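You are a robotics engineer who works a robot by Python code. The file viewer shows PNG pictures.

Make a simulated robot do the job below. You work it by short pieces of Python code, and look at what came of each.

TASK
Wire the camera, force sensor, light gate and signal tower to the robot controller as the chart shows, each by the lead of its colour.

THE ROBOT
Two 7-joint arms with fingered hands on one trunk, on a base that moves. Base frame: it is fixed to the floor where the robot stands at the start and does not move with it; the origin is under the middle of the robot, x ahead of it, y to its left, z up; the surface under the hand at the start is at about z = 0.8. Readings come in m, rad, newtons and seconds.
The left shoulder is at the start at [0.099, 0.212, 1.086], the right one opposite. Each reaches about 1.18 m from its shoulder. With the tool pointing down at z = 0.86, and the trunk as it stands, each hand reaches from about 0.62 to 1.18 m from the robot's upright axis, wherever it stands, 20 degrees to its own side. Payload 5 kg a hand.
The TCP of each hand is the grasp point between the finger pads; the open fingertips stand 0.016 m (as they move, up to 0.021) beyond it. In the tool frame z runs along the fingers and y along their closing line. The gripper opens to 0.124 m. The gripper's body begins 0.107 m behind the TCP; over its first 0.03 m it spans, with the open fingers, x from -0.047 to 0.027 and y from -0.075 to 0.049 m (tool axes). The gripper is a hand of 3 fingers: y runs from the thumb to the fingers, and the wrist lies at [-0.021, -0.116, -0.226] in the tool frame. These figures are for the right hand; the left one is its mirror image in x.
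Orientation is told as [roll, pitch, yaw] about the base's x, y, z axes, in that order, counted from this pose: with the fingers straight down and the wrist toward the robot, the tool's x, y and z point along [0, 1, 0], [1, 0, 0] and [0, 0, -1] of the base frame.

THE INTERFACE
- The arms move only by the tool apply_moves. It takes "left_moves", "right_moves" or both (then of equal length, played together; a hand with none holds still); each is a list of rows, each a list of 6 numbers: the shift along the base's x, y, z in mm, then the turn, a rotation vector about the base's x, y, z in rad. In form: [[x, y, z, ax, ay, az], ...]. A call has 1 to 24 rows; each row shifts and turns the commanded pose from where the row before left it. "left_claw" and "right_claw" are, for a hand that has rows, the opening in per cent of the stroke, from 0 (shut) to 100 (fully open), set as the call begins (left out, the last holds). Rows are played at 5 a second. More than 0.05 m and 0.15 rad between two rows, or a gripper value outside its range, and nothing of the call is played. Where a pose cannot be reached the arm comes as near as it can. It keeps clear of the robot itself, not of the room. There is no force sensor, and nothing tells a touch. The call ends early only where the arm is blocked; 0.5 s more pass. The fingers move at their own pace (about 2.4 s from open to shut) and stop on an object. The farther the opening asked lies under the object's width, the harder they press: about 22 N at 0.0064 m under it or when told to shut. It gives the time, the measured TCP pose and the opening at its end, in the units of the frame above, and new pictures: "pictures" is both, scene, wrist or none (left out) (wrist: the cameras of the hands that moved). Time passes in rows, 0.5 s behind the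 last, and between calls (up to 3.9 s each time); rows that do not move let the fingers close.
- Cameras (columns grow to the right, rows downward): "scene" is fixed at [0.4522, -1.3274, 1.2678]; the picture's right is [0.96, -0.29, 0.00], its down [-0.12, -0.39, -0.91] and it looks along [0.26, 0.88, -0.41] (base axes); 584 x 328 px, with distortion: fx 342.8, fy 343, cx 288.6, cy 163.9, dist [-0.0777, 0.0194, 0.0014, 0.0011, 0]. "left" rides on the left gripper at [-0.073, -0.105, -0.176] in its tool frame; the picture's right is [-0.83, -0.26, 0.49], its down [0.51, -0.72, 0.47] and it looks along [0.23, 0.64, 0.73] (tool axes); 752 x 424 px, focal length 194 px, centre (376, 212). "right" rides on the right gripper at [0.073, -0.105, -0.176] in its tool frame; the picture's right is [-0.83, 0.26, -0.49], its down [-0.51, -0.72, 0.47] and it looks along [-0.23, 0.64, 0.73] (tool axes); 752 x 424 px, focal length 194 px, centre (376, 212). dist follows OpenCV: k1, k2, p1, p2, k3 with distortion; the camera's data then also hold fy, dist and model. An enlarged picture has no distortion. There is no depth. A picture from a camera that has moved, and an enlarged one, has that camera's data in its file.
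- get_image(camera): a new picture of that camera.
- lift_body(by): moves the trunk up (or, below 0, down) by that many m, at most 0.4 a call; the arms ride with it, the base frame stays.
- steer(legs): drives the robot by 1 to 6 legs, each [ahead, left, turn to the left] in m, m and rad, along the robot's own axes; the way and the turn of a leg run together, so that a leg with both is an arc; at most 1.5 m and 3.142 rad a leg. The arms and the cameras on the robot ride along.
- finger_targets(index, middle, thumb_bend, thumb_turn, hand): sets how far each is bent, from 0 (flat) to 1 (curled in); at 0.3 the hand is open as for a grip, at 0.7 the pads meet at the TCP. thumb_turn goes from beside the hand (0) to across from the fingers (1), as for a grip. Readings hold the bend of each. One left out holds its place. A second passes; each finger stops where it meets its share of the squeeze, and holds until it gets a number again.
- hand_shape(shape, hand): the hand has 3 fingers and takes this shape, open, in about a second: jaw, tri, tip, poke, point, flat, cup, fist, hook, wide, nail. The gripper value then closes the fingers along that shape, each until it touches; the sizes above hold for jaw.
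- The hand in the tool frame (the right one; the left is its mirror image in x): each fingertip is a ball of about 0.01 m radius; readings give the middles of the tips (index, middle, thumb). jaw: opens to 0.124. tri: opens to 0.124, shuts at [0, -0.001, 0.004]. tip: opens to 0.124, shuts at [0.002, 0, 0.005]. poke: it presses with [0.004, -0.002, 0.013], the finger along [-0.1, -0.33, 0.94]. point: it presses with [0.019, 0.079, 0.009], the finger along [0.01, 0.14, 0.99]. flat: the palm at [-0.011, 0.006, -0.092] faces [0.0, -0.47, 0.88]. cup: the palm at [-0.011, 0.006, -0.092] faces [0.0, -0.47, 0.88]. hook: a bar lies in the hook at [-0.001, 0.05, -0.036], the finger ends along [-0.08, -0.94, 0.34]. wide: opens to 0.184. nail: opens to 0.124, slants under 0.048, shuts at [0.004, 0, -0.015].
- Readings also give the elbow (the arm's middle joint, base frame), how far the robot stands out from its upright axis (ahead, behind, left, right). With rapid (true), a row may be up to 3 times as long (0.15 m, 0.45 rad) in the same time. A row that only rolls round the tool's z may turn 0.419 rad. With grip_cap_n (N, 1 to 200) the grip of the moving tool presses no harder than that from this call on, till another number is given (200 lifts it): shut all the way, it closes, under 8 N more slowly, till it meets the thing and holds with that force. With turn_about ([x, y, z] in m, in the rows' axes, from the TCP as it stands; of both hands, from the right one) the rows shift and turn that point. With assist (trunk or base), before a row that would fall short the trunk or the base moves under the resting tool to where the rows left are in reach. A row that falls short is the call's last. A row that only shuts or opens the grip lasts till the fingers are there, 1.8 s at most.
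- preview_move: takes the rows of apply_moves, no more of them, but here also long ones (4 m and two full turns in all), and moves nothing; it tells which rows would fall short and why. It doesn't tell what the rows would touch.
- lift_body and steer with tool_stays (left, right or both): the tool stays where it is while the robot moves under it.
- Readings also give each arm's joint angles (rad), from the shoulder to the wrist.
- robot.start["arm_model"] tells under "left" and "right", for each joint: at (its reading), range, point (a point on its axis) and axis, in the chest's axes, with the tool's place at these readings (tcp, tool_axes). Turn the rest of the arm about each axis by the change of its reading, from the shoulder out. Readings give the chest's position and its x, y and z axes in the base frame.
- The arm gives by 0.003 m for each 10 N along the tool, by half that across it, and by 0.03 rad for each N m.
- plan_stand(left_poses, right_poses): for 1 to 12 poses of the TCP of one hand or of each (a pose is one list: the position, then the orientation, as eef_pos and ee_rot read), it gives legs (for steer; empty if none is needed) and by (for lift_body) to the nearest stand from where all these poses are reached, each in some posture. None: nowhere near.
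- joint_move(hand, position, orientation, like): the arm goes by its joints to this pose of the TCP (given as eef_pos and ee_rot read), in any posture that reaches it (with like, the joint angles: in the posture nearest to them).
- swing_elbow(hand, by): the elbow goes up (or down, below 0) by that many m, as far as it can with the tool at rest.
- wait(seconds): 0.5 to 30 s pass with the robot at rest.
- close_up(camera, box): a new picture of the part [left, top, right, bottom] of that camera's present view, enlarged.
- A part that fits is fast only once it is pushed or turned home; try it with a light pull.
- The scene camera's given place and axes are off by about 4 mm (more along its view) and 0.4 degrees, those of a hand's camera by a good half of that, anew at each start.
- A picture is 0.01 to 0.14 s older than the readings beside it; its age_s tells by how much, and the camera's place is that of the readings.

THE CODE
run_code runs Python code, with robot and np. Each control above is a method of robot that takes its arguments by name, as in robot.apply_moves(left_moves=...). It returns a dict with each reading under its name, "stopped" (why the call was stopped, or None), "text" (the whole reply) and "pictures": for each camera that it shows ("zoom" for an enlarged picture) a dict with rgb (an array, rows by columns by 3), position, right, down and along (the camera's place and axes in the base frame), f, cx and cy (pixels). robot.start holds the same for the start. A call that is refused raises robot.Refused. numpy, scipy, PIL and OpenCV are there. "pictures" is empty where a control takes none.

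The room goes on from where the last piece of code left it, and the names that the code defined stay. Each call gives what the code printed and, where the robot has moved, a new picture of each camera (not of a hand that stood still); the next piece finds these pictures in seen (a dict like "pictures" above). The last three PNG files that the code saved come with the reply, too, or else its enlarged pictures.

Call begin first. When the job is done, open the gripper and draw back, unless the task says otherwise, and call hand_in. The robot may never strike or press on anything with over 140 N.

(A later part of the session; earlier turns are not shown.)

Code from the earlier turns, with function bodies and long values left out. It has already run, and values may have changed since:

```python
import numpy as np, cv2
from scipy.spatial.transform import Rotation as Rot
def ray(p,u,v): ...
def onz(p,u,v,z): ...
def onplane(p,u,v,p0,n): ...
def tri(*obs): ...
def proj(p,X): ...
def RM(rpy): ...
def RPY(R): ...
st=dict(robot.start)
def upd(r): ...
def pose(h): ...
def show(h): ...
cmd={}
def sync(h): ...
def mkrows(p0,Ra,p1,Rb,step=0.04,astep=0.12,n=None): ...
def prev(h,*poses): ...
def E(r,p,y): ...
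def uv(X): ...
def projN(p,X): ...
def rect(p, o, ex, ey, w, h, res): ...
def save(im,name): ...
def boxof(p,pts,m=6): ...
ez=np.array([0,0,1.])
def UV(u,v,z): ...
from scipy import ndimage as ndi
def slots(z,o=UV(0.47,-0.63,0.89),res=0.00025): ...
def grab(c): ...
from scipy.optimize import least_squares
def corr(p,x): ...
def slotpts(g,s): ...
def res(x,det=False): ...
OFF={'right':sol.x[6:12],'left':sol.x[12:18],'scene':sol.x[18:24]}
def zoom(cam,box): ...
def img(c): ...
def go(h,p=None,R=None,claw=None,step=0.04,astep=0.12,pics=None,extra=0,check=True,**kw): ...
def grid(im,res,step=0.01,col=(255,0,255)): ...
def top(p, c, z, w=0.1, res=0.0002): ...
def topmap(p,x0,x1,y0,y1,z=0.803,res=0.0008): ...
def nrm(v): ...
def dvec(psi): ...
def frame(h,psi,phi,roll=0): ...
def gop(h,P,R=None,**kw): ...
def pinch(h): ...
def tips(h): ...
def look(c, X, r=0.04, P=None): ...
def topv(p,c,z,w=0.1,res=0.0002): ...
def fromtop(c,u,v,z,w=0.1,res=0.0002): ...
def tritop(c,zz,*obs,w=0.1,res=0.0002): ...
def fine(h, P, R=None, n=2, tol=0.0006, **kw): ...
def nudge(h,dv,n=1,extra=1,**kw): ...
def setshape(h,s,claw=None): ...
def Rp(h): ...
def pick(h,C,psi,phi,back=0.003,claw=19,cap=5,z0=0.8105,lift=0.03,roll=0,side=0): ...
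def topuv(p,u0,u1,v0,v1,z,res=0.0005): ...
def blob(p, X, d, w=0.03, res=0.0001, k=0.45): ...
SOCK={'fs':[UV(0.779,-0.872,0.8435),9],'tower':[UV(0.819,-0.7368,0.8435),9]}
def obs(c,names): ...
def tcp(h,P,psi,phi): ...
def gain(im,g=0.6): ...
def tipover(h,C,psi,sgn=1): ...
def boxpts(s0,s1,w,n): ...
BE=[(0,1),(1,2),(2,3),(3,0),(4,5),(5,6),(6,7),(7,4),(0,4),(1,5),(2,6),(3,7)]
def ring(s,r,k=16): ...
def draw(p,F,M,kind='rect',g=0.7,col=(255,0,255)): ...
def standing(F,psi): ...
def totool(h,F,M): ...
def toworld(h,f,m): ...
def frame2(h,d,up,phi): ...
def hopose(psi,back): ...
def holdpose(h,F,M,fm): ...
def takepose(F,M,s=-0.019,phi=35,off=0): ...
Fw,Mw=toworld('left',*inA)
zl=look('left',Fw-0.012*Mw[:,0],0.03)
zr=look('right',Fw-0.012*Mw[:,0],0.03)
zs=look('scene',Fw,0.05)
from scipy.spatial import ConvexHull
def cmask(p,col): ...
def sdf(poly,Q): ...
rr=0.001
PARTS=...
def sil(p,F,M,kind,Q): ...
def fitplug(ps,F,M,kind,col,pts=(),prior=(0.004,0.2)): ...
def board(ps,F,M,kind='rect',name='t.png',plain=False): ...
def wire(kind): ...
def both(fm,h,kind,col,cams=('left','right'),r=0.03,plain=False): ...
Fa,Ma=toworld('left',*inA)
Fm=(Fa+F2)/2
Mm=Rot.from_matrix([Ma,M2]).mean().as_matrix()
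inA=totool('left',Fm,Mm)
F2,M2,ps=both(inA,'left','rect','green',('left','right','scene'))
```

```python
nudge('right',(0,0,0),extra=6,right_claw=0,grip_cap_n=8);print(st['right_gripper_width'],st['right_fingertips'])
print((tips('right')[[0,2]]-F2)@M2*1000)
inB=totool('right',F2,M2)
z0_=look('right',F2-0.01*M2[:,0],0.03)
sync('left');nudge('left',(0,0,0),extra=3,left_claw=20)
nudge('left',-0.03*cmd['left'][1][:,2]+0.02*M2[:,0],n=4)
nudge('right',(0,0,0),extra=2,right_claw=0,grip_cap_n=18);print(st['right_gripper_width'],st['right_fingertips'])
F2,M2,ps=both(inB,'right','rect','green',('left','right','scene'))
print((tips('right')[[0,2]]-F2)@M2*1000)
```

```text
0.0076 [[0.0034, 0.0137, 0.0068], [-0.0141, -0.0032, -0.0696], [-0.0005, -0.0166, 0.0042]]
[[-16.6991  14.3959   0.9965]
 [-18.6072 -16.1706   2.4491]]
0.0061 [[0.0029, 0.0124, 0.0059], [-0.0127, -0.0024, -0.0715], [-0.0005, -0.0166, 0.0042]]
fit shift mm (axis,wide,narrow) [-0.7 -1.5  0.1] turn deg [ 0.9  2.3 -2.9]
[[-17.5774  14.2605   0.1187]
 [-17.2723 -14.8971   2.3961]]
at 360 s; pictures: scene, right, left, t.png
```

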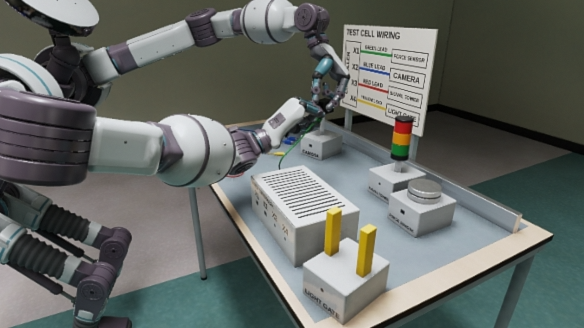

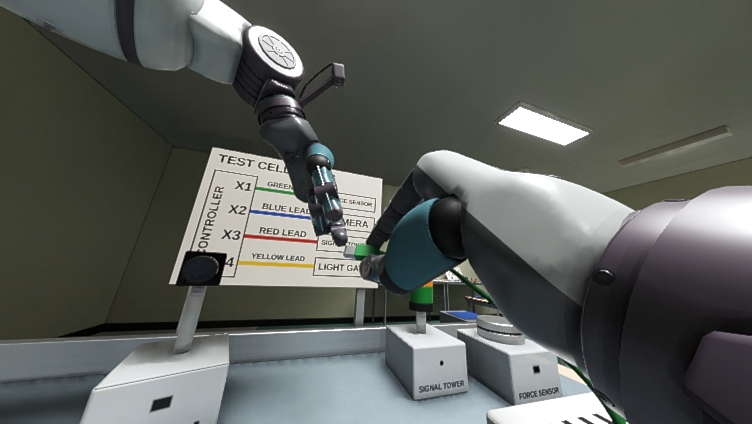

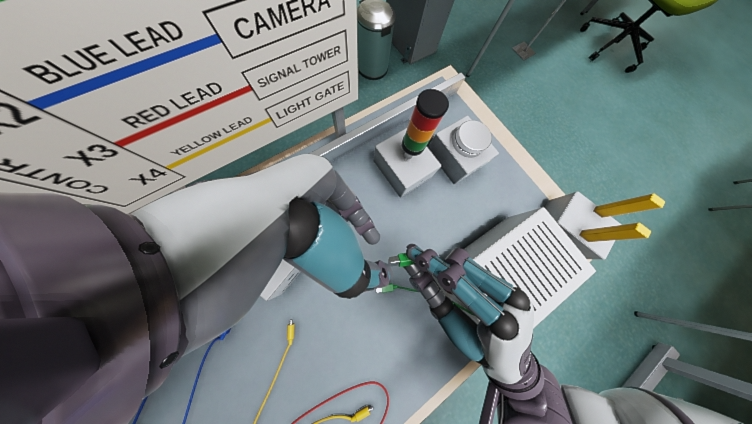

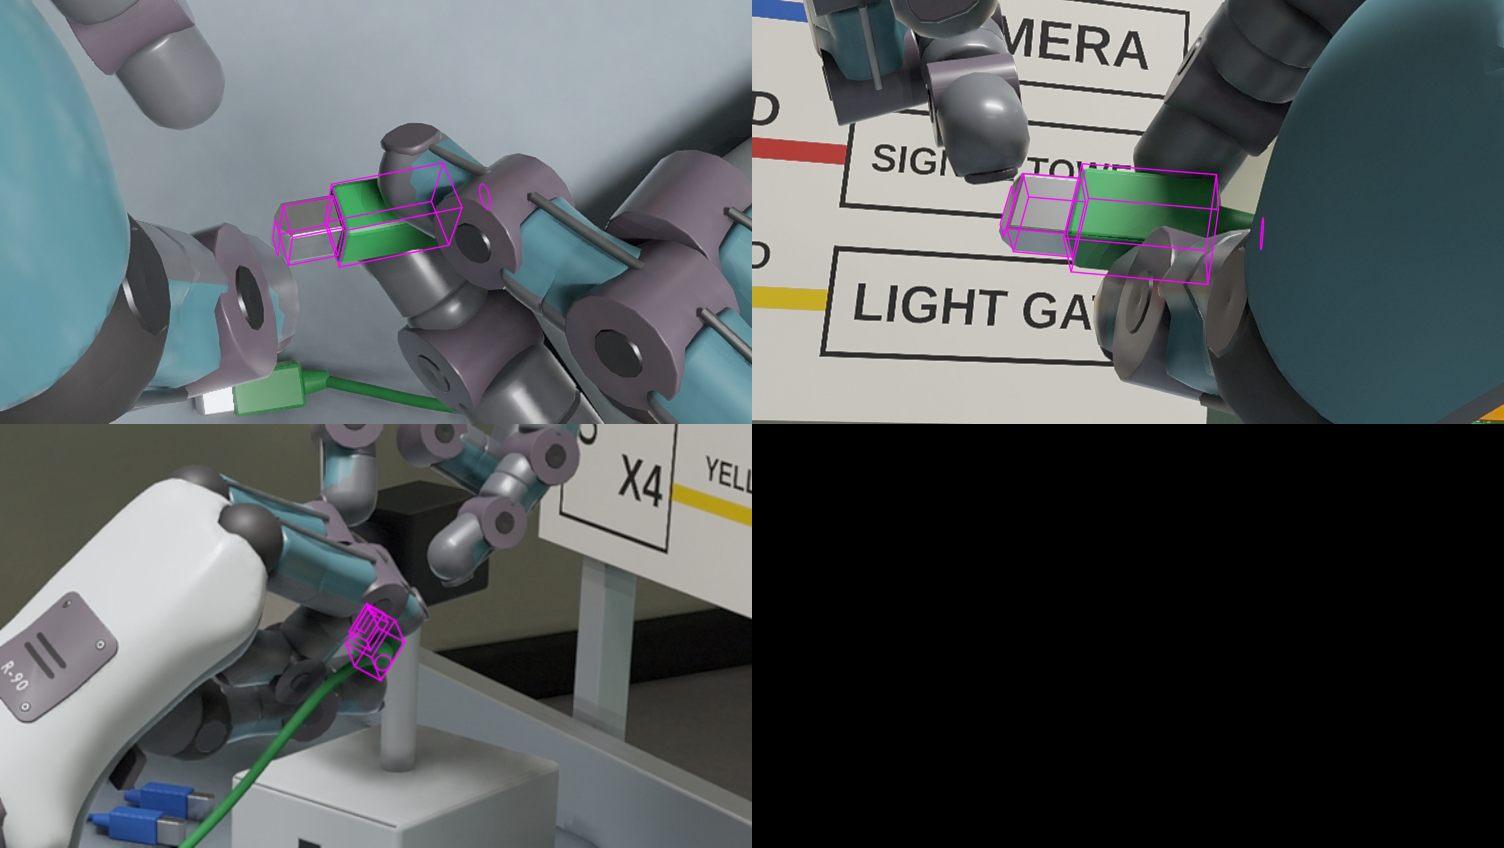

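```python
inB=totool('right',F2,M2)
sync('left');go('left',(0.76,-0.30,1.10),step=0.03)
go('left',(0.72,-0.12,1.08),E(0,0,-20))
def insM(psi): a=dvec(psi);return np.array([a,np.cross(-ez,a),-ez]).T
def plugto(F,M,fm=None,**kw):
    return go('right',*holdpose('right',np.array(F),M,fm or inB),**kw)
Xs,psi=SOCK['fs'];Mi=insM(psi);a=Mi[:,0]
sync('right')
plugto((0.80,-0.55,1.0),insM(45),step=0.02,astep=0.08)
plugto(Xs-0.045*a+(0,0,0.13),Mi,step=0.02,astep=0.08,extra=2);show('right')
F2,M2,ps=both(inB,'right','rect','green',('right','scene'),plain=True)
```

```text
track err mm [-2.8 -0.7 -1.1] deg [-0.1  0.3  0.2]
right pos [ 0.831  -0.7564  0.9758] rpy deg [ 34.   -3.6 -88.6] w 0.0058 q [-0.414, 2.304, 0.911, 1.571, 0.99, -1.265, 2.433]
fit shift mm (axis,wide,narrow) [-0.4  3.1 -0.4] turn deg [18.4  3.4 -2.4]
at 370 s; pictures: scene, right, left, t.png
```

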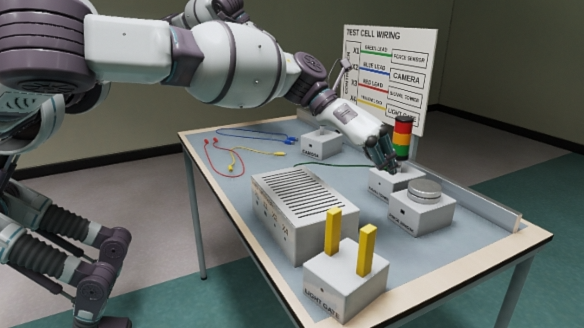

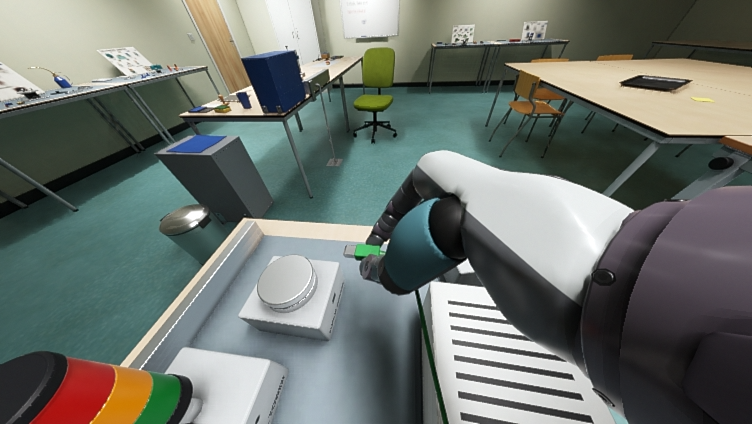

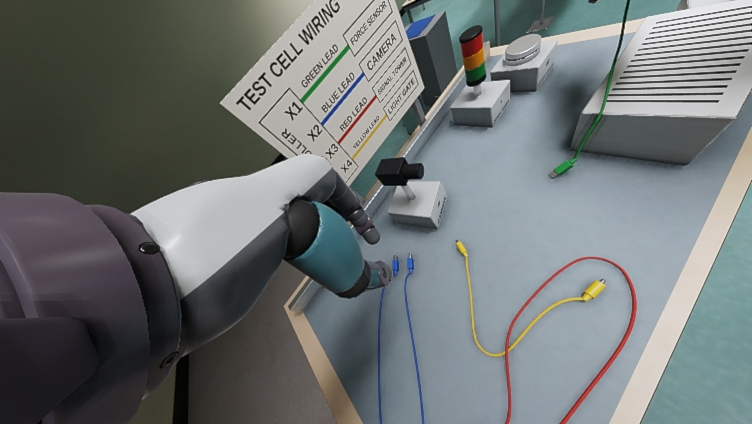

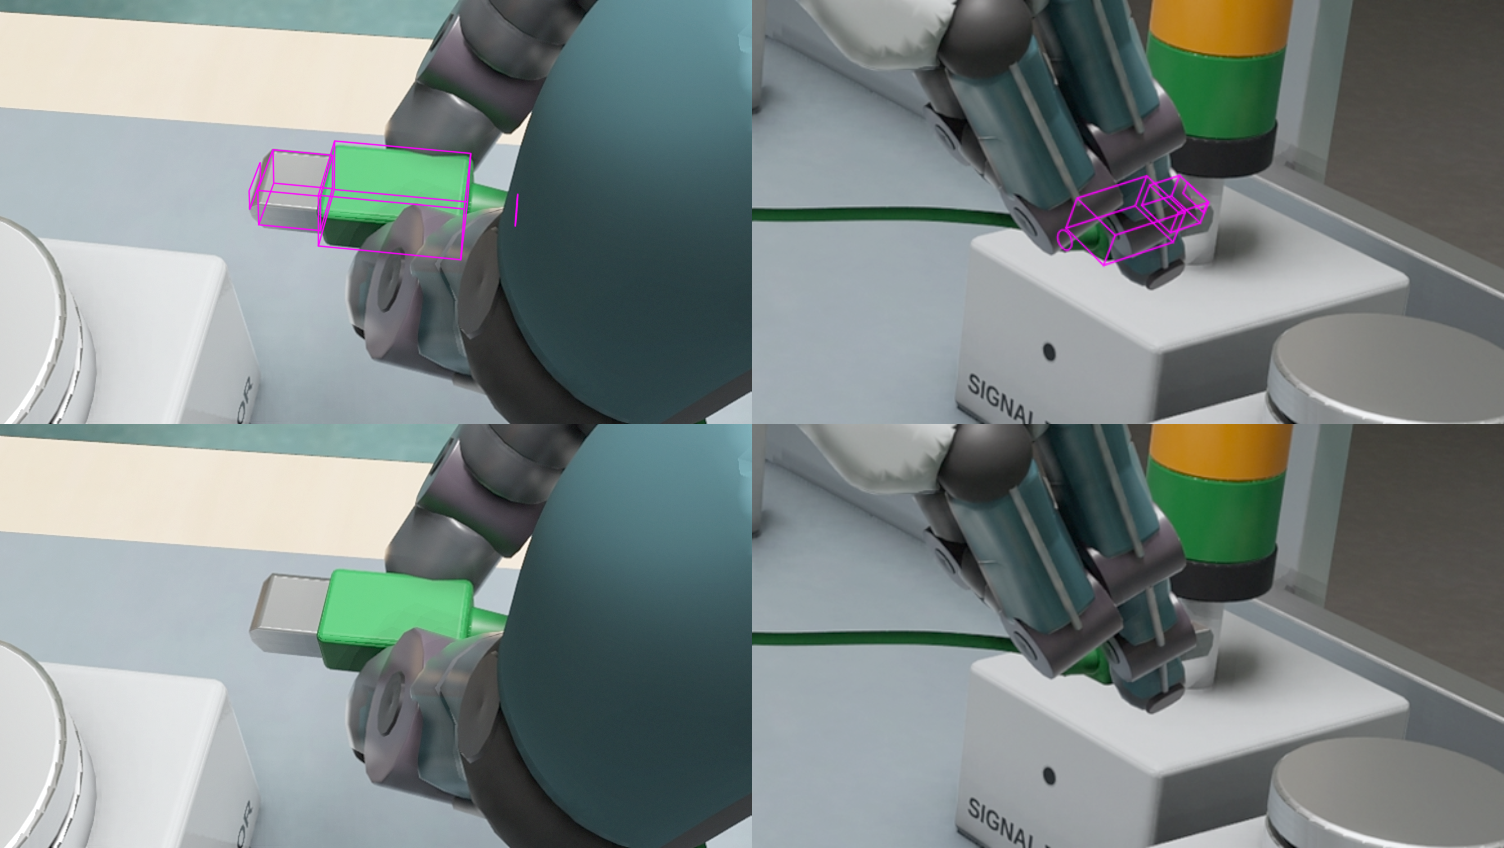

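```python
Fw,Mw=toworld('right',*inB)
im0=draw(ps[0],Fw,Mw)
plugto(Xs-0.024*a+(0,0,0.06),Mi,step=0.015)
sync('right');plugto(Xs-0.024*a,Mi,step=0.01,extra=3)
def sockdraw(im,p,X,psi,kind,col=(0,255,255)):
    M=insM(psi);L=boxpts(0,0,.0066,.0046)[[0,1,2,3,0]] if kind=='rect' else ring(0,.0033)
    q=projN(p,X+L@M.T);cv2.polylines(im,[np.round(q*8).astype(np.int32)],False,col,1,cv2.LINE_AA,3);return im
def status(n,kind,cams=('right','scene'),r=0.028):
    X,psi=SOCK[n];Fw,Mw=toworld('right',*inB);Mi=insM(psi);tl=0.013 if kind=='rect' else 0.010
    print('tip-socket mm (along,right,down)',((Fw+tl*Mw[:,0]-X)@Mi*1000).round(1),'turn deg',np.degrees(Rot.from_matrix(Mi.T@Mw).as_rotvec()).round(1),'w',st['right_gripper_width'])
    ps=[look(c,X-0.012*Mi[:,0],r) for c in cams]
    ims=[cv2.resize(sockdraw(draw(p,Fw,Mw,kind),p,X,psi,kind),(752,424)) for p in ps]+[cv2.resize(gain(p['rgb'],0.7),(752,424)) for p in ps]
    k=len(ps);save(np.vstack([np.hstack(ims[:k]),np.hstack(ims[k:])]),'t.png');return ps
ps=status('fs','rect');save(im0,'t0.png')
```

```text
tip-socket mm (along,right,down) [-11.7   0.3  -1.8] turn deg [-0.2  0.1 -0.2] w 0.0058
at 374 s; pictures: scene, right, t.png, t0.png
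```

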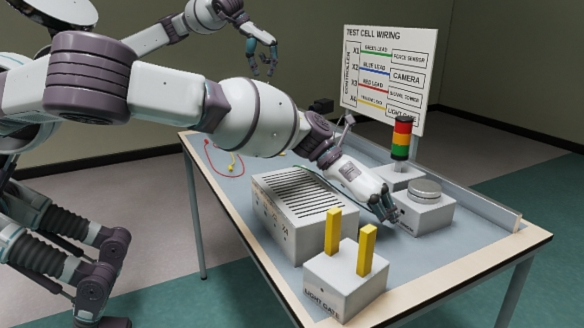

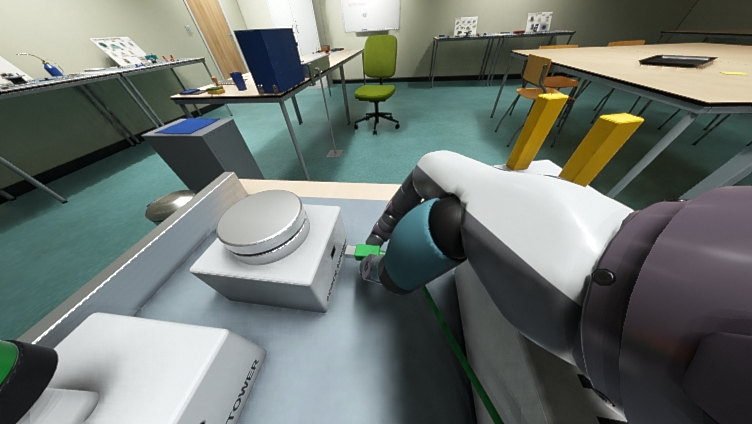

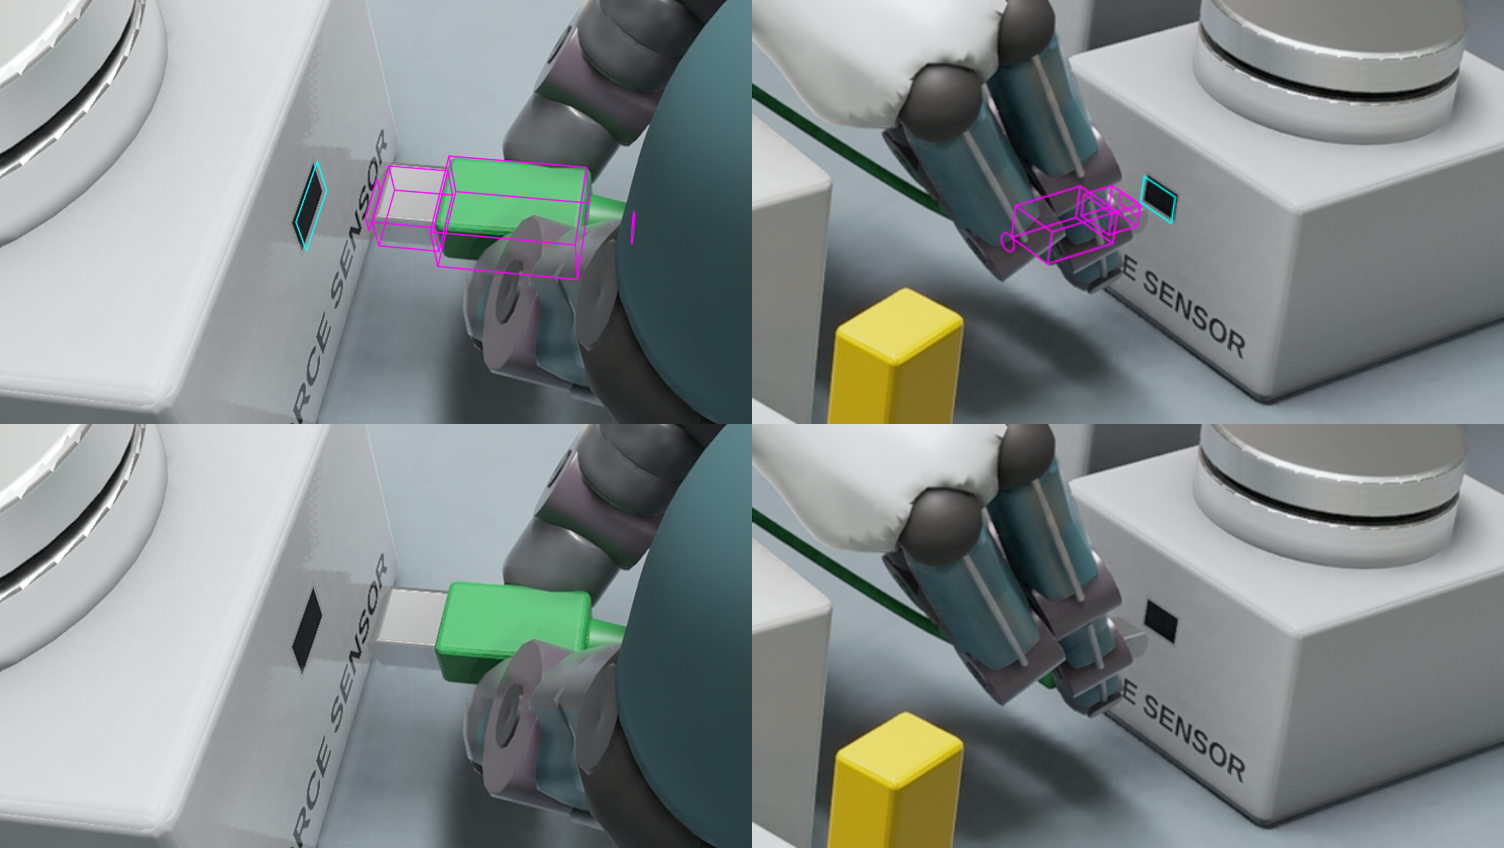

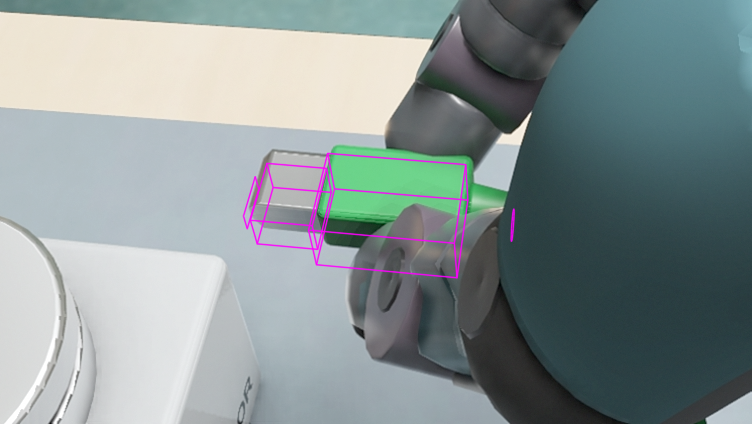

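```python
def camM(p):
    M=np.array([p['right'],p['down'],p['along']]).T;U_,_,Vt=np.linalg.svd(M);return U_@Vt
TC={}
for h in('left','right'):
    p=corr(robot.start['pictures'][h],OFF[h]);R=RM(robot.start[h+'_ee_rot'])
    TC[h]=(R.T@(p['position']-np.array(robot.start[h+'_eef_pos'])),R.T@camM(p))
def toolof(h,p):
    R=camM(p)@TC[h][1].T;return p['position']-R@TC[h][0],R
def refresh(h,p):
    q,R=toolof(h,p);st[h+'_eef_pos']=list(q);st[h+'_ee_rot']=list(RPY(R))
print(pose('right')[0],toolof('right',ps[0])[0])
def crop(im,c,r=60,k=5):
    x,y=int(c[0]),int(c[1]);im=cv2.copyMakeBorder(im,r,r,r,r,cv2.BORDER_CONSTANT);return cv2.resize(im[y:y+2*r,x:x+2*r],None,fx=k,fy=k,interpolation=cv2.INTER_CUBIC)
def big(p,X,r=0.02,n=600):
    # resampled picture round the point X, as a camera of its own
    k=p['f']/((X-p['position'])@p['along']);c=proj(p,X);s=n/(2*r*k);q=dict(p)
    A=np.array([[s,0,n/2-s*c[0]],[0,s,n/2-s*c[1]]]);q['rgb']=cv2.warpAffine(np.ascontiguousarray(p['rgb']),A,(n,n),flags=cv2.INTER_CUBIC)
    q['f']=p['f']*s;q['cx']=s*p['cx']+A[0,2];q['cy']=s*p['cy']+A[1,2];q.pop('fy',None);return q
refresh('right',ps[0]);Fw,Mw=toworld('right',*inB)
F2,M2=fitplug([ps[0]],Fw,Mw,'rect','green',prior=(0.0005,0.03))
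bs=[blob(p,Xs,a)[0] for p in ps];X2,e=tri(*[b[:3] for b in bs]);print('socket',X2,e,(X2-Xs)@Mi*1000)
print('tip-socket',(F2+0.013*M2[:,0]-X2)@Mi*1000)
bp=[big(p,Xs-0.012*a,0.025) for p in ps]
save(np.vstack([np.hstack([sockdraw(draw(p,F2,M2),p,X2,9.2,'rect') for p in bp]),np.hstack([gain(p['rgb'],0.6) for p in bp])]),'t.png')
```

```text
[ 0.8539 -0.7529  0.8486] [ 0.8547 -0.7566  0.8501]
fit shift mm (axis,wide,narrow) [-0.1 -1.4  1. ] turn deg [ 0.  -2.4 -3.3]
socket [ 0.9002 -0.7438  0.8447] [0.0003, 0.0003] [ 0.9389 -0.1438 -0.2433]
tip-socket [-12.7208   1.3009  -0.8171]
at 374 s; pictures: t.png
```

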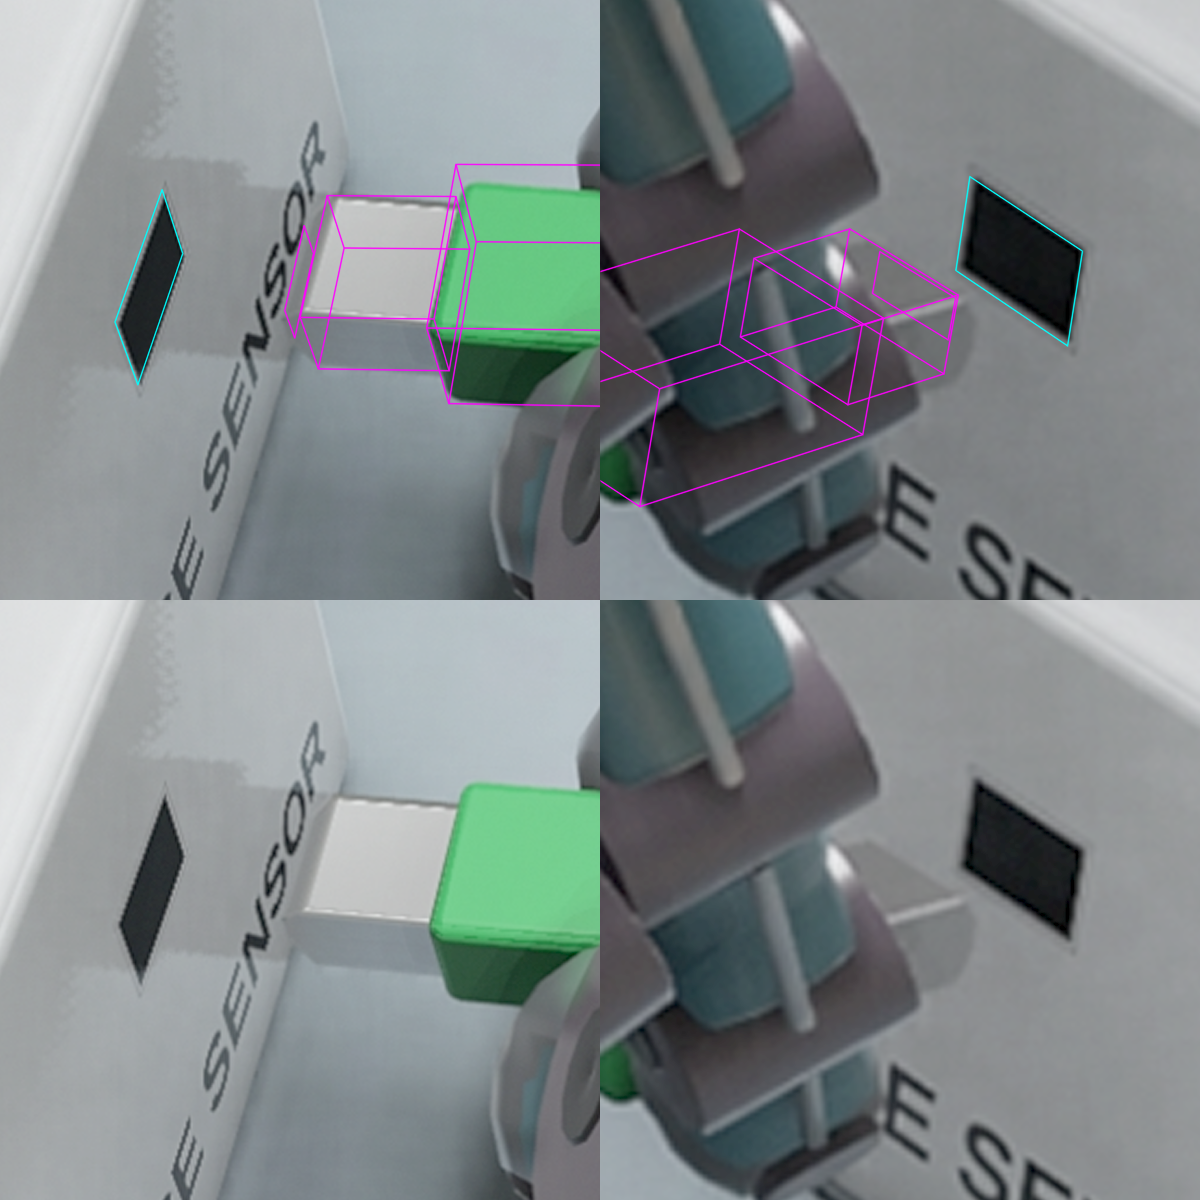

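```python
def fitpts(F,M,pts,prior=(0.002,0.05),sg=0.0003):
    def un(x): return F+M@x[:3],M@Rot.from_rotvec(x[3:]).as_matrix()
    def f(x):
        F2,M2=un(x)
        return np.concatenate([(proj(p,F2+M2@(np.array(X)/1000))-(u,v))/(p['f']/((F-p['position'])@p['along']))/sg for p,u,v,X in pts]+[x/np.r_[[prior[0]]*3,[prior[1]]*3]])
    s=least_squares(f,np.zeros(6),x_scale=np.r_[[0.001]*3,[0.05]*3]);x=s.x
    print('shift',(x[:3]*1000).round(1),'turn',np.degrees(x[3:]).round(1),'res mm',(s.fun[:-6]*sg*1000).round(1));return un(x)
pts=[(bp[0],337,198,(11,6,-3.75)),(bp[0],304,313,(11,-6,-3.75)),(bp[0],318,366,(11,-6,3.75)),(bp[1],361,301,(11,6,-3.75)),(bp[1],268,242,(11,-6,-3.75)),(bp[1],355,380,(11,6,3.75))]
F3,M3=fitpts(Fw,Mw,pts,prior=(0.003,0.03))
print('tip-socket',(F3+0.013*M3[:,0]-X2)@Mi*1000,np.degrees(Rot.from_matrix(Mi.T@M3).as_rotvec()))
inB=totool('right',F3,M3);SOCK['fs'][0]=X2
def status(n,kind,cams=('right','scene'),r=0.022,back=0.008):
    X,psi=SOCK[n];Mi=insM(psi);tl=0.013 if kind=='rect' else 0.010
    ps=[look(c,X-back*Mi[:,0],0.028) for c in cams]
    refresh('right',ps[0]);Fw,Mw=toworld('right',*inB)
    e=(Fw+tl*Mw[:,0]-X)@Mi
    print('tip-socket mm (along,right,down)',(e*1000).round(1),'turn deg',np.degrees(Rot.from_matrix(Mi.T@Mw).as_rotvec()).round(1),'w',st['right_gripper_width'])
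    bp=[big(p,X-back*Mi[:,0],r,528) for p in ps]
    save(np.vstack([np.hstack([sockdraw(draw(p,Fw,Mw,kind),p,X,psi,kind) for p in bp]),np.hstack([gain(p['rgb'],0.6) for p in bp])]),'t.png');return ps,bp,e
e=(F3+0.013*M3[:,0]-X2)@Mi
nudge('right',Mi@(np.array([-0.003,0,0])-e),n=3,extra=4)
ps,bp,e=status('fs','rect')
```

```text
shift [-0.  -1.8  2.6] turn [-1.3 -0.  -0.3] res mm [-0.3 -0.6 -0.3  0.  -0.3 -0.3  0.   0.4 -0.8 -0.2 -0.3  0.4]
tip-socket [-12.5431   2.3256  -0.2675] [-1.5971 -0.1329 -0.6078]
tip-socket mm (along,right,down) [-2.5  0.2  0.6] turn deg [-1.5 -0.3 -0.2] w 0.0058
at 375 s; pictures: scene, right, t.png
```

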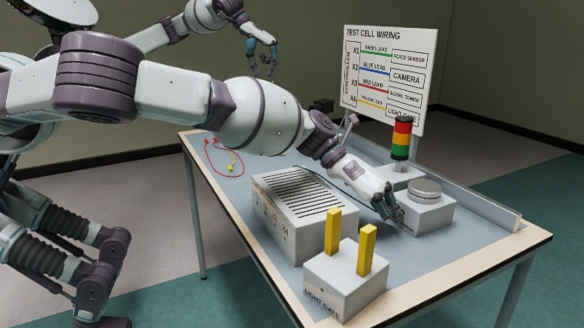

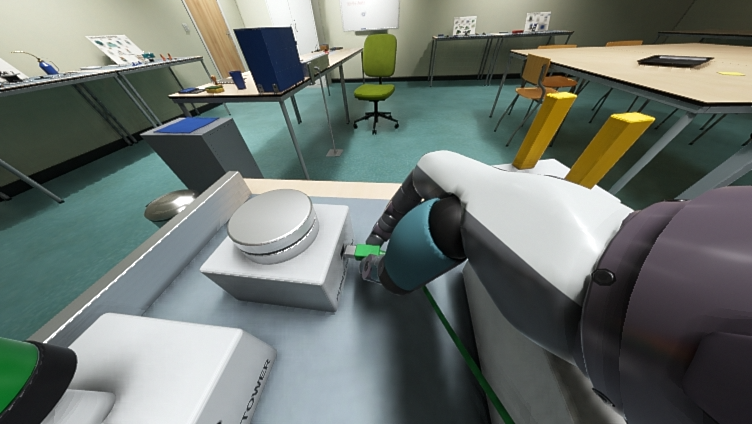

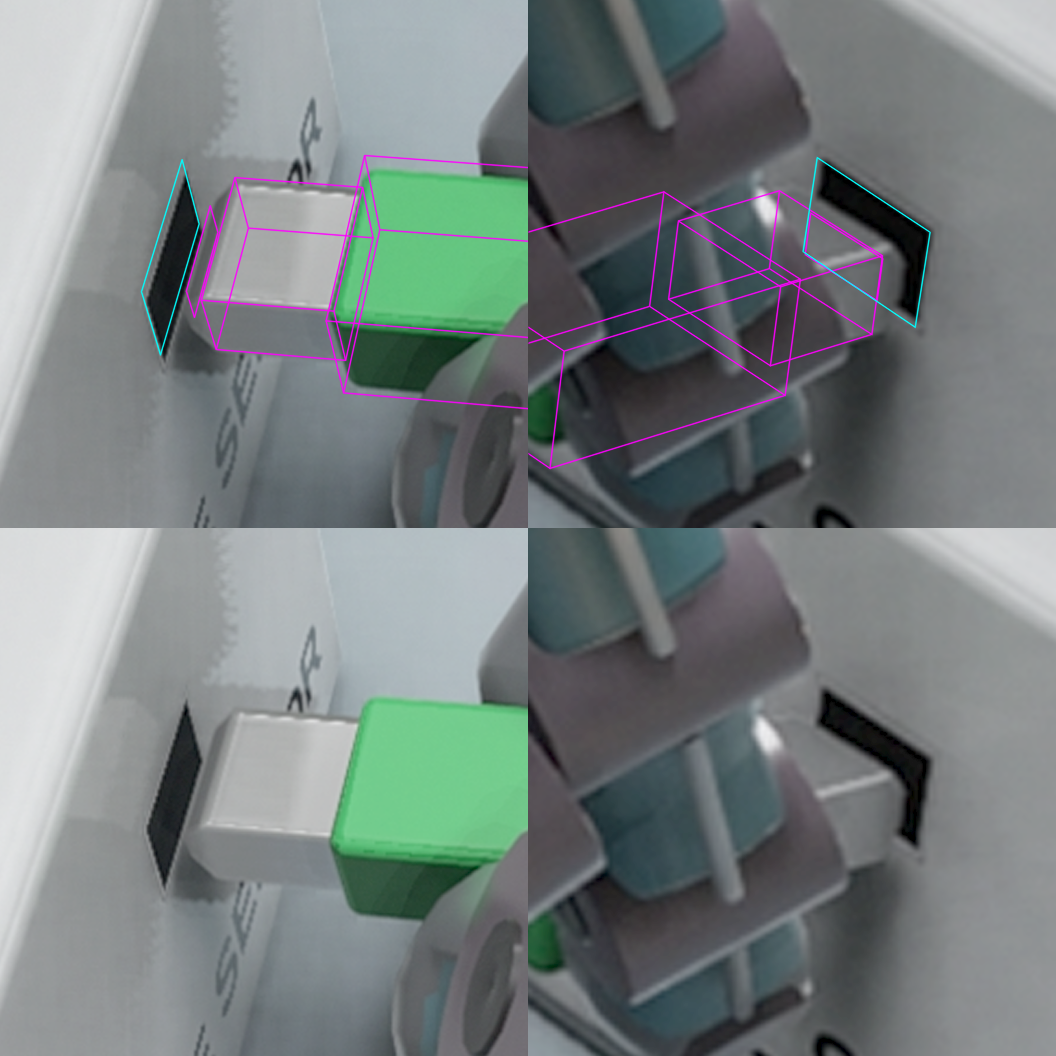

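```python
nudge('right',Mi@np.array([0.009,0,-0.0002]),n=5,extra=3)
ps,bp,e=status('fs','rect')
```

```text
tip-socket mm (along,right,down) [ 4.2  0.4 -0.9] turn deg [-1.5 -0.4 -0.2] w 0.0058
at 377 s; pictures: scene, right, t.png
```

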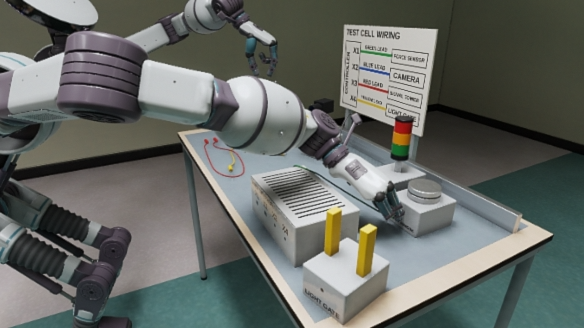

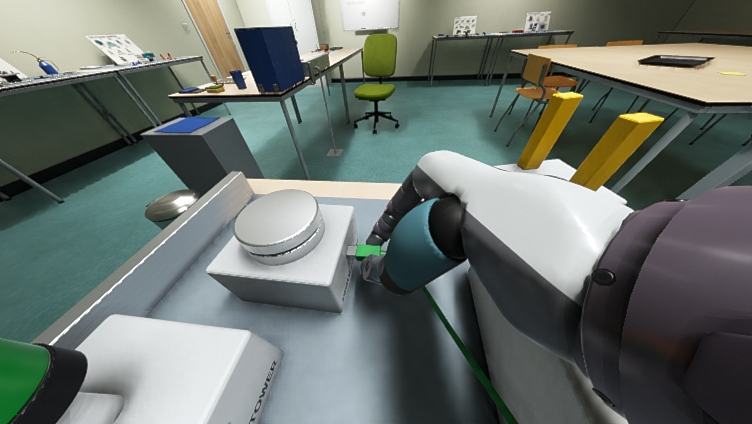

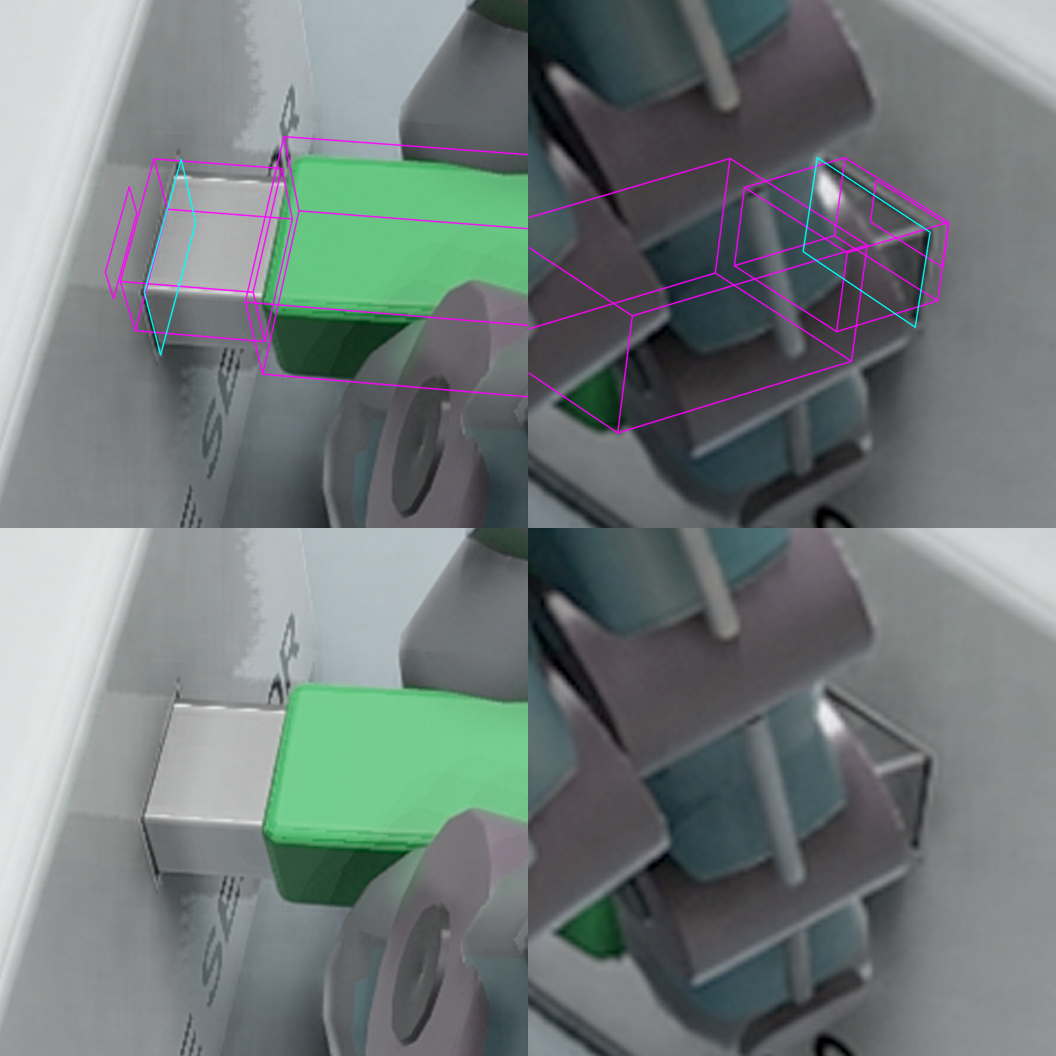

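```python
nudge('right',Mi@np.array([0.006,0,0.0008]),n=4,extra=3)
ps,bp,e=status('fs','rect');print(st['right_fingertips'])
```

```text
tip-socket mm (along,right,down) [10.1 -0.8  0.5] turn deg [-1.5 -0.4 -0.2] w 0.0058
[[0.0031, 0.0145, 0.0063], [-0.0127, -0.0024, -0.0715], [-0.0019, -0.0155, 0.0029]]
at 379 s; pictures: scene, right, t.png
```

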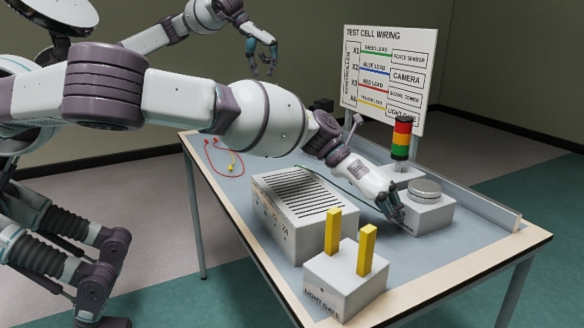

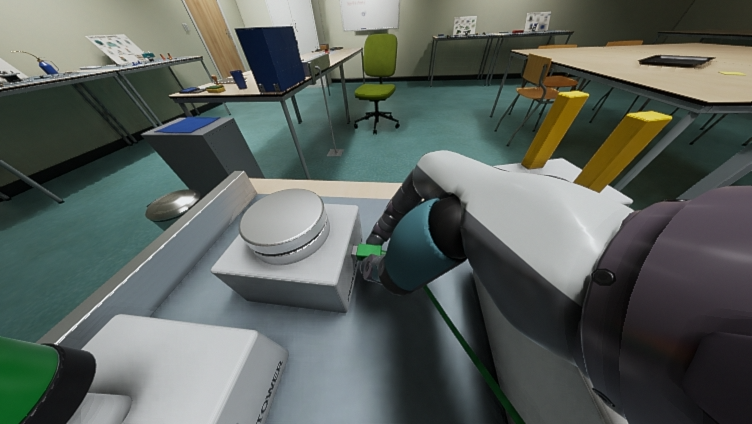

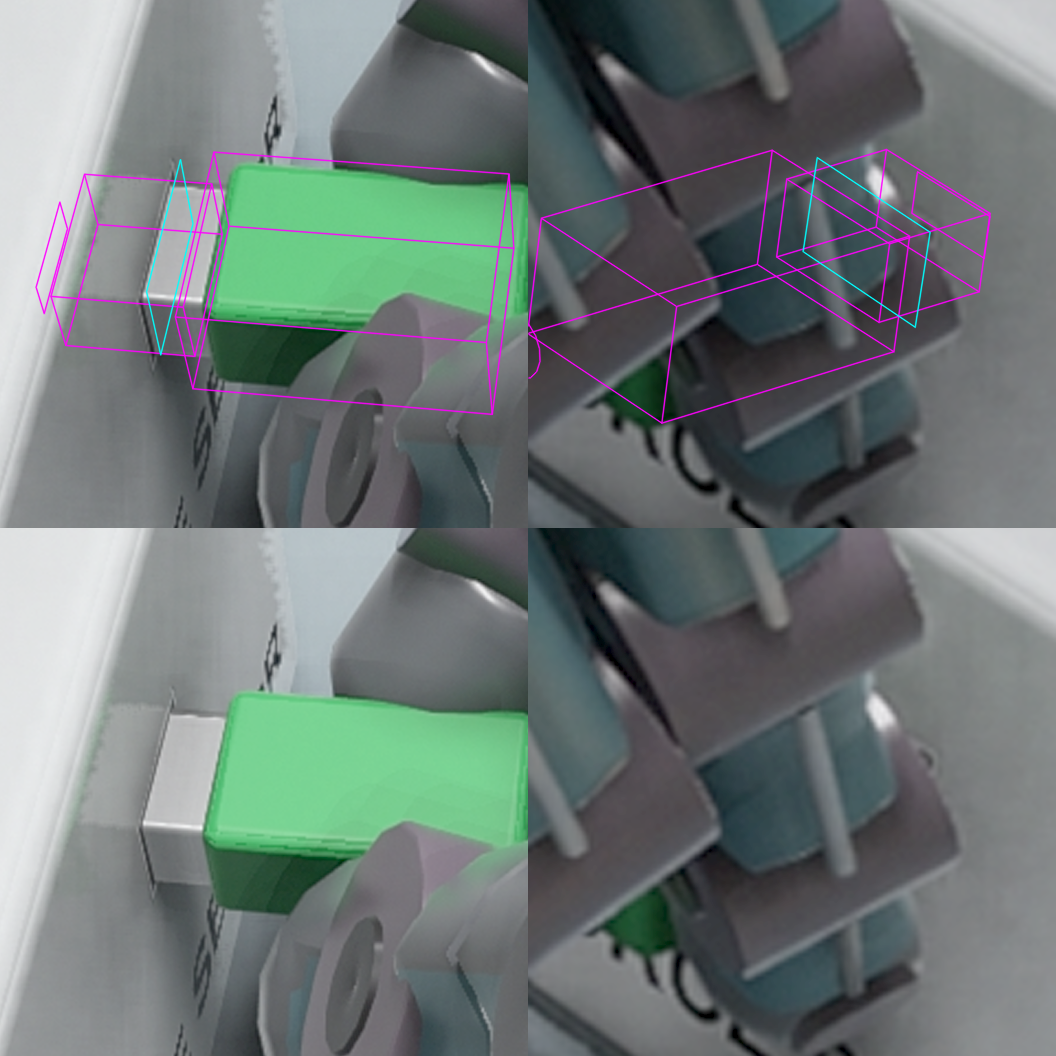

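```python
nudge('right',Mi@np.array([0.0055,0,0.0]),n=4,extra=3)
ps,bp,e=status('fs','rect');print(st['right_fingertips'])
```

```text
tip-socket mm (along,right,down) [15.2  1.1  1.5] turn deg [-1.4 -0.4 -0.2] w 0.0078
[[0.0031, 0.0145, 0.0063], [-0.0127, -0.0024, -0.0715], [-0.0007, -0.0152, 0.003]]
at 384 s; pictures: scene, right, t.png
```

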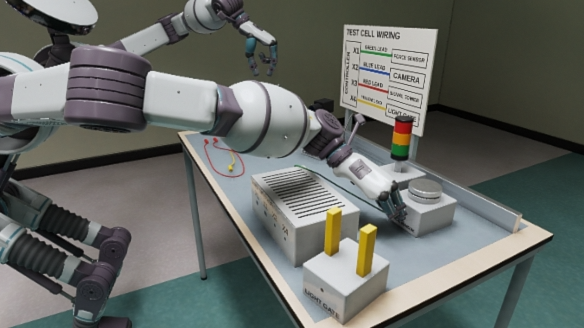

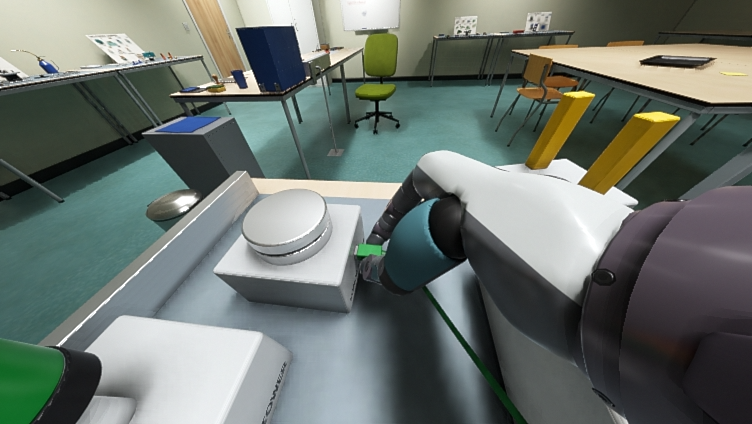

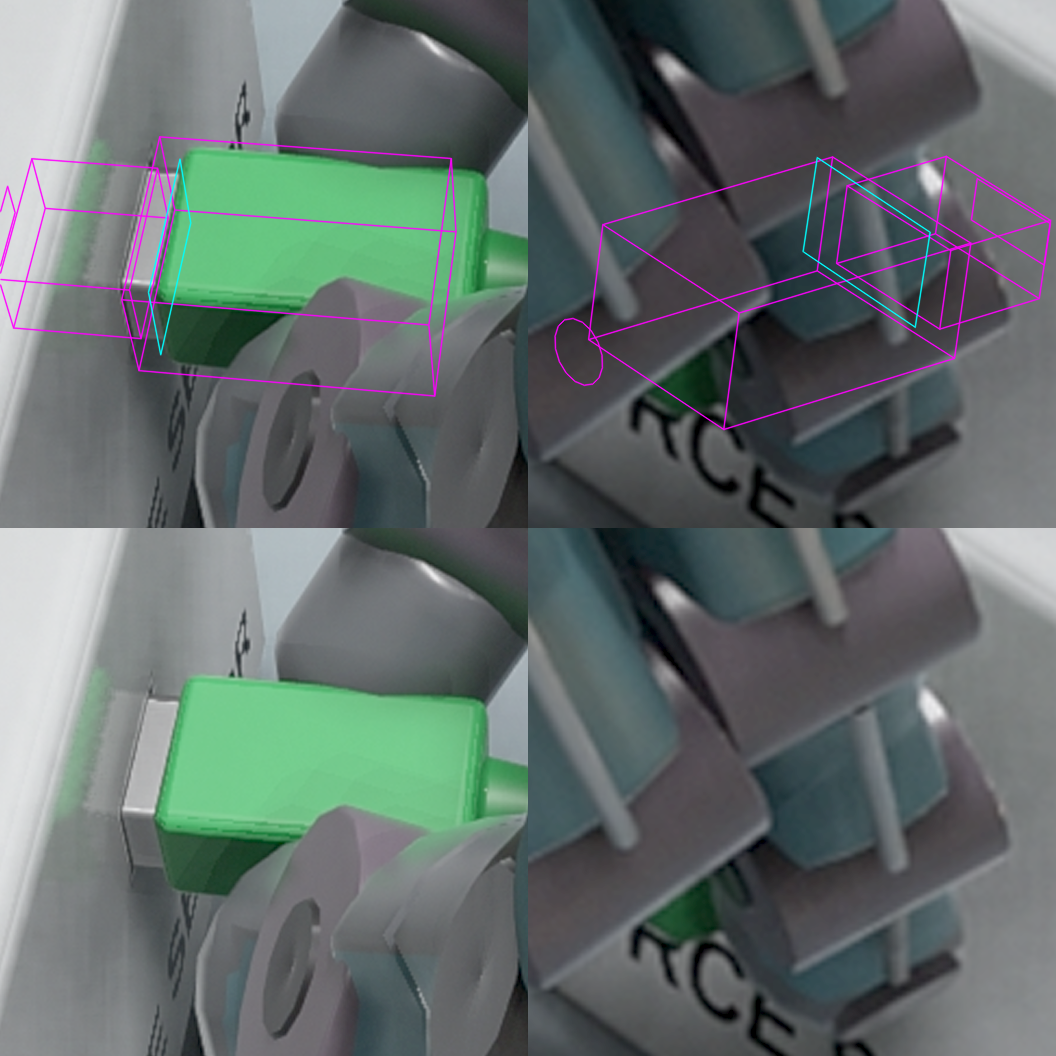

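```python
print('cam',uv(ps[0]['position']))
nudge('right',(0,0,0),extra=2,right_claw=0,grip_cap_n=25)
def near(h='right',r=0.022,back=0.0):
    P=img(h);refresh(h,P);Fw,Mw=toworld(h,*inB);z=look(h,Fw-back*Mw[:,0],0.028,P);return big(z,Fw-back*Mw[:,0],r,528)
ims=[]
for k in range(2):
    nudge('right',a*0.015,n=6,extra=2);b=near();ims.append(gain(b['rgb'],0.6));print(uv(pinch('right')),st['right_gripper_width'])
zs=look('scene',UV(0.86,-0.875,0.85),0.09)
save(np.hstack(ims+[cv2.resize(zs['rgb'],(940,528))]),'t.png')
```

```text
cam [ 0.7303 -0.7591  1.0216]
[ 0.7684 -0.8794  0.8453] 0.008
[ 0.7865 -0.8786  0.8453] 0.0077
at 392 s; pictures: scene, right, t.png
```

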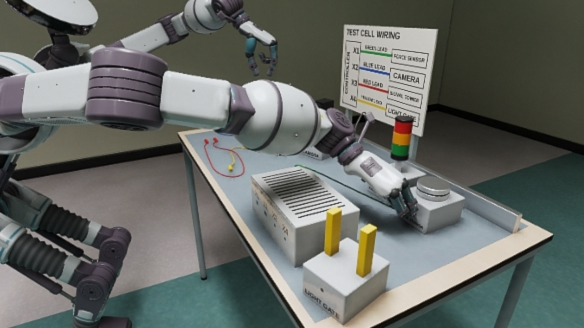

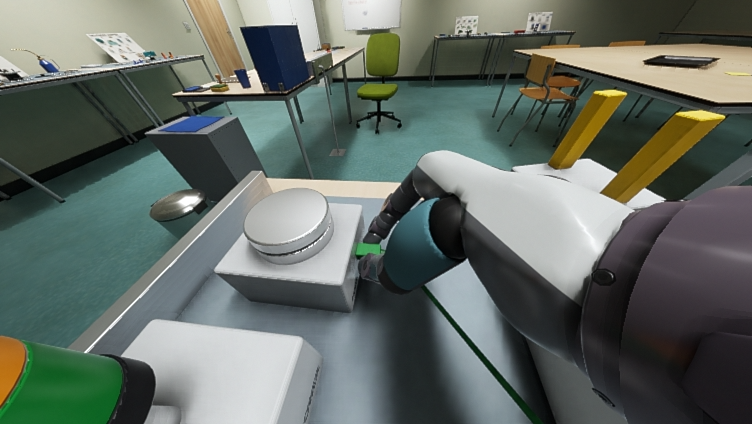

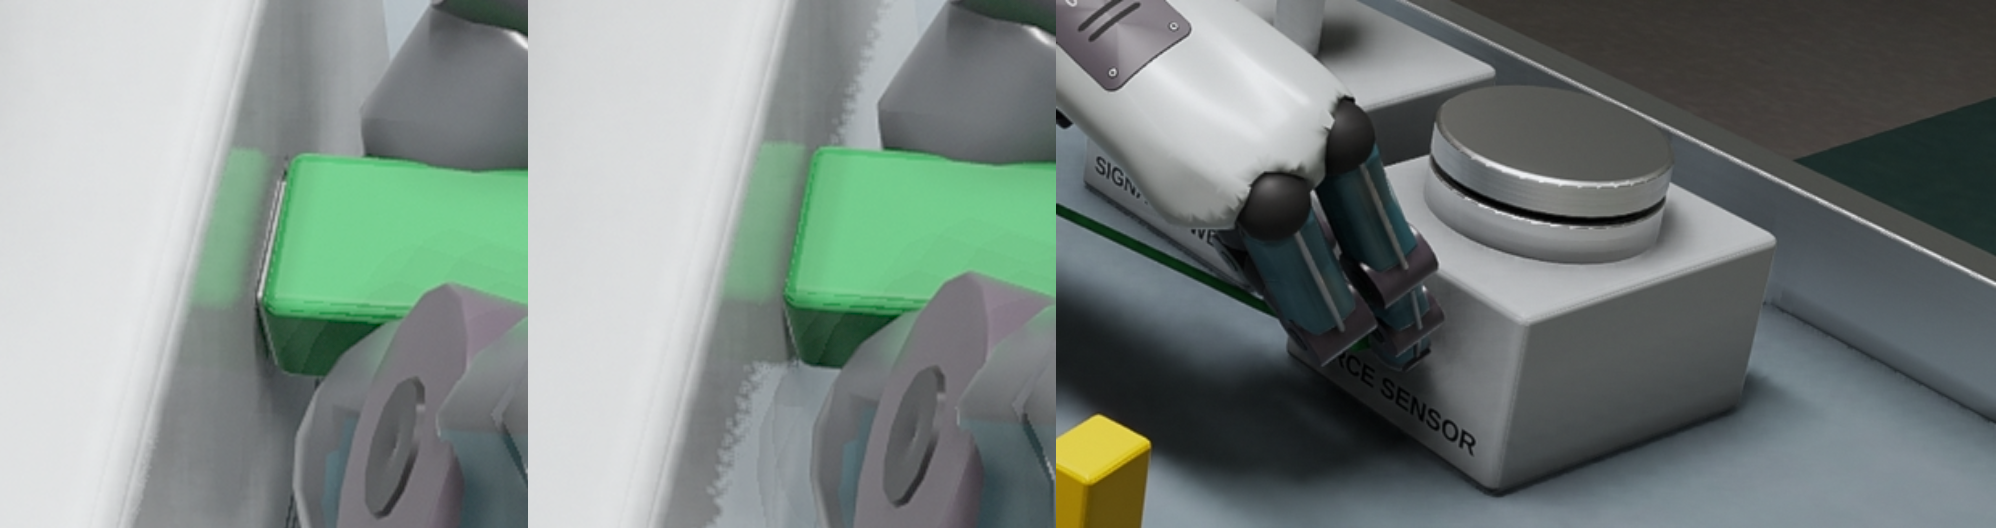

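```python
ims=[];zA=look('scene',UV(0.86,-0.925,0.84),0.05)
for k in range(3):
    nudge('right',-a*0.0025,n=2,extra=3);b=near();ims.append(gain(b['rgb'],0.6))
    zB=look('scene',UV(0.86,-0.925,0.84),0.05)
    print(uv(pinch('right')),st['right_gripper_width'],cv2.phaseCorrelate(zA['rgb'].mean(2)[60:,230:],zB['rgb'].mean(2)[60:,230:])[0])
save(np.hstack(ims),'t.png')
```

```text
[ 0.7861 -0.8782  0.8452] 0.0076 (0.022595840006630397, 0.007007301106966679)
[ 0.7832 -0.8765  0.8447] 0.0076 (0.02526924144893883, -0.012572640449377559)
[ 0.7843 -0.8775  0.8456] 0.0068 (0.012267496337557304, 0.003091332460257945)
at 396 s; pictures: scene, t.png
```

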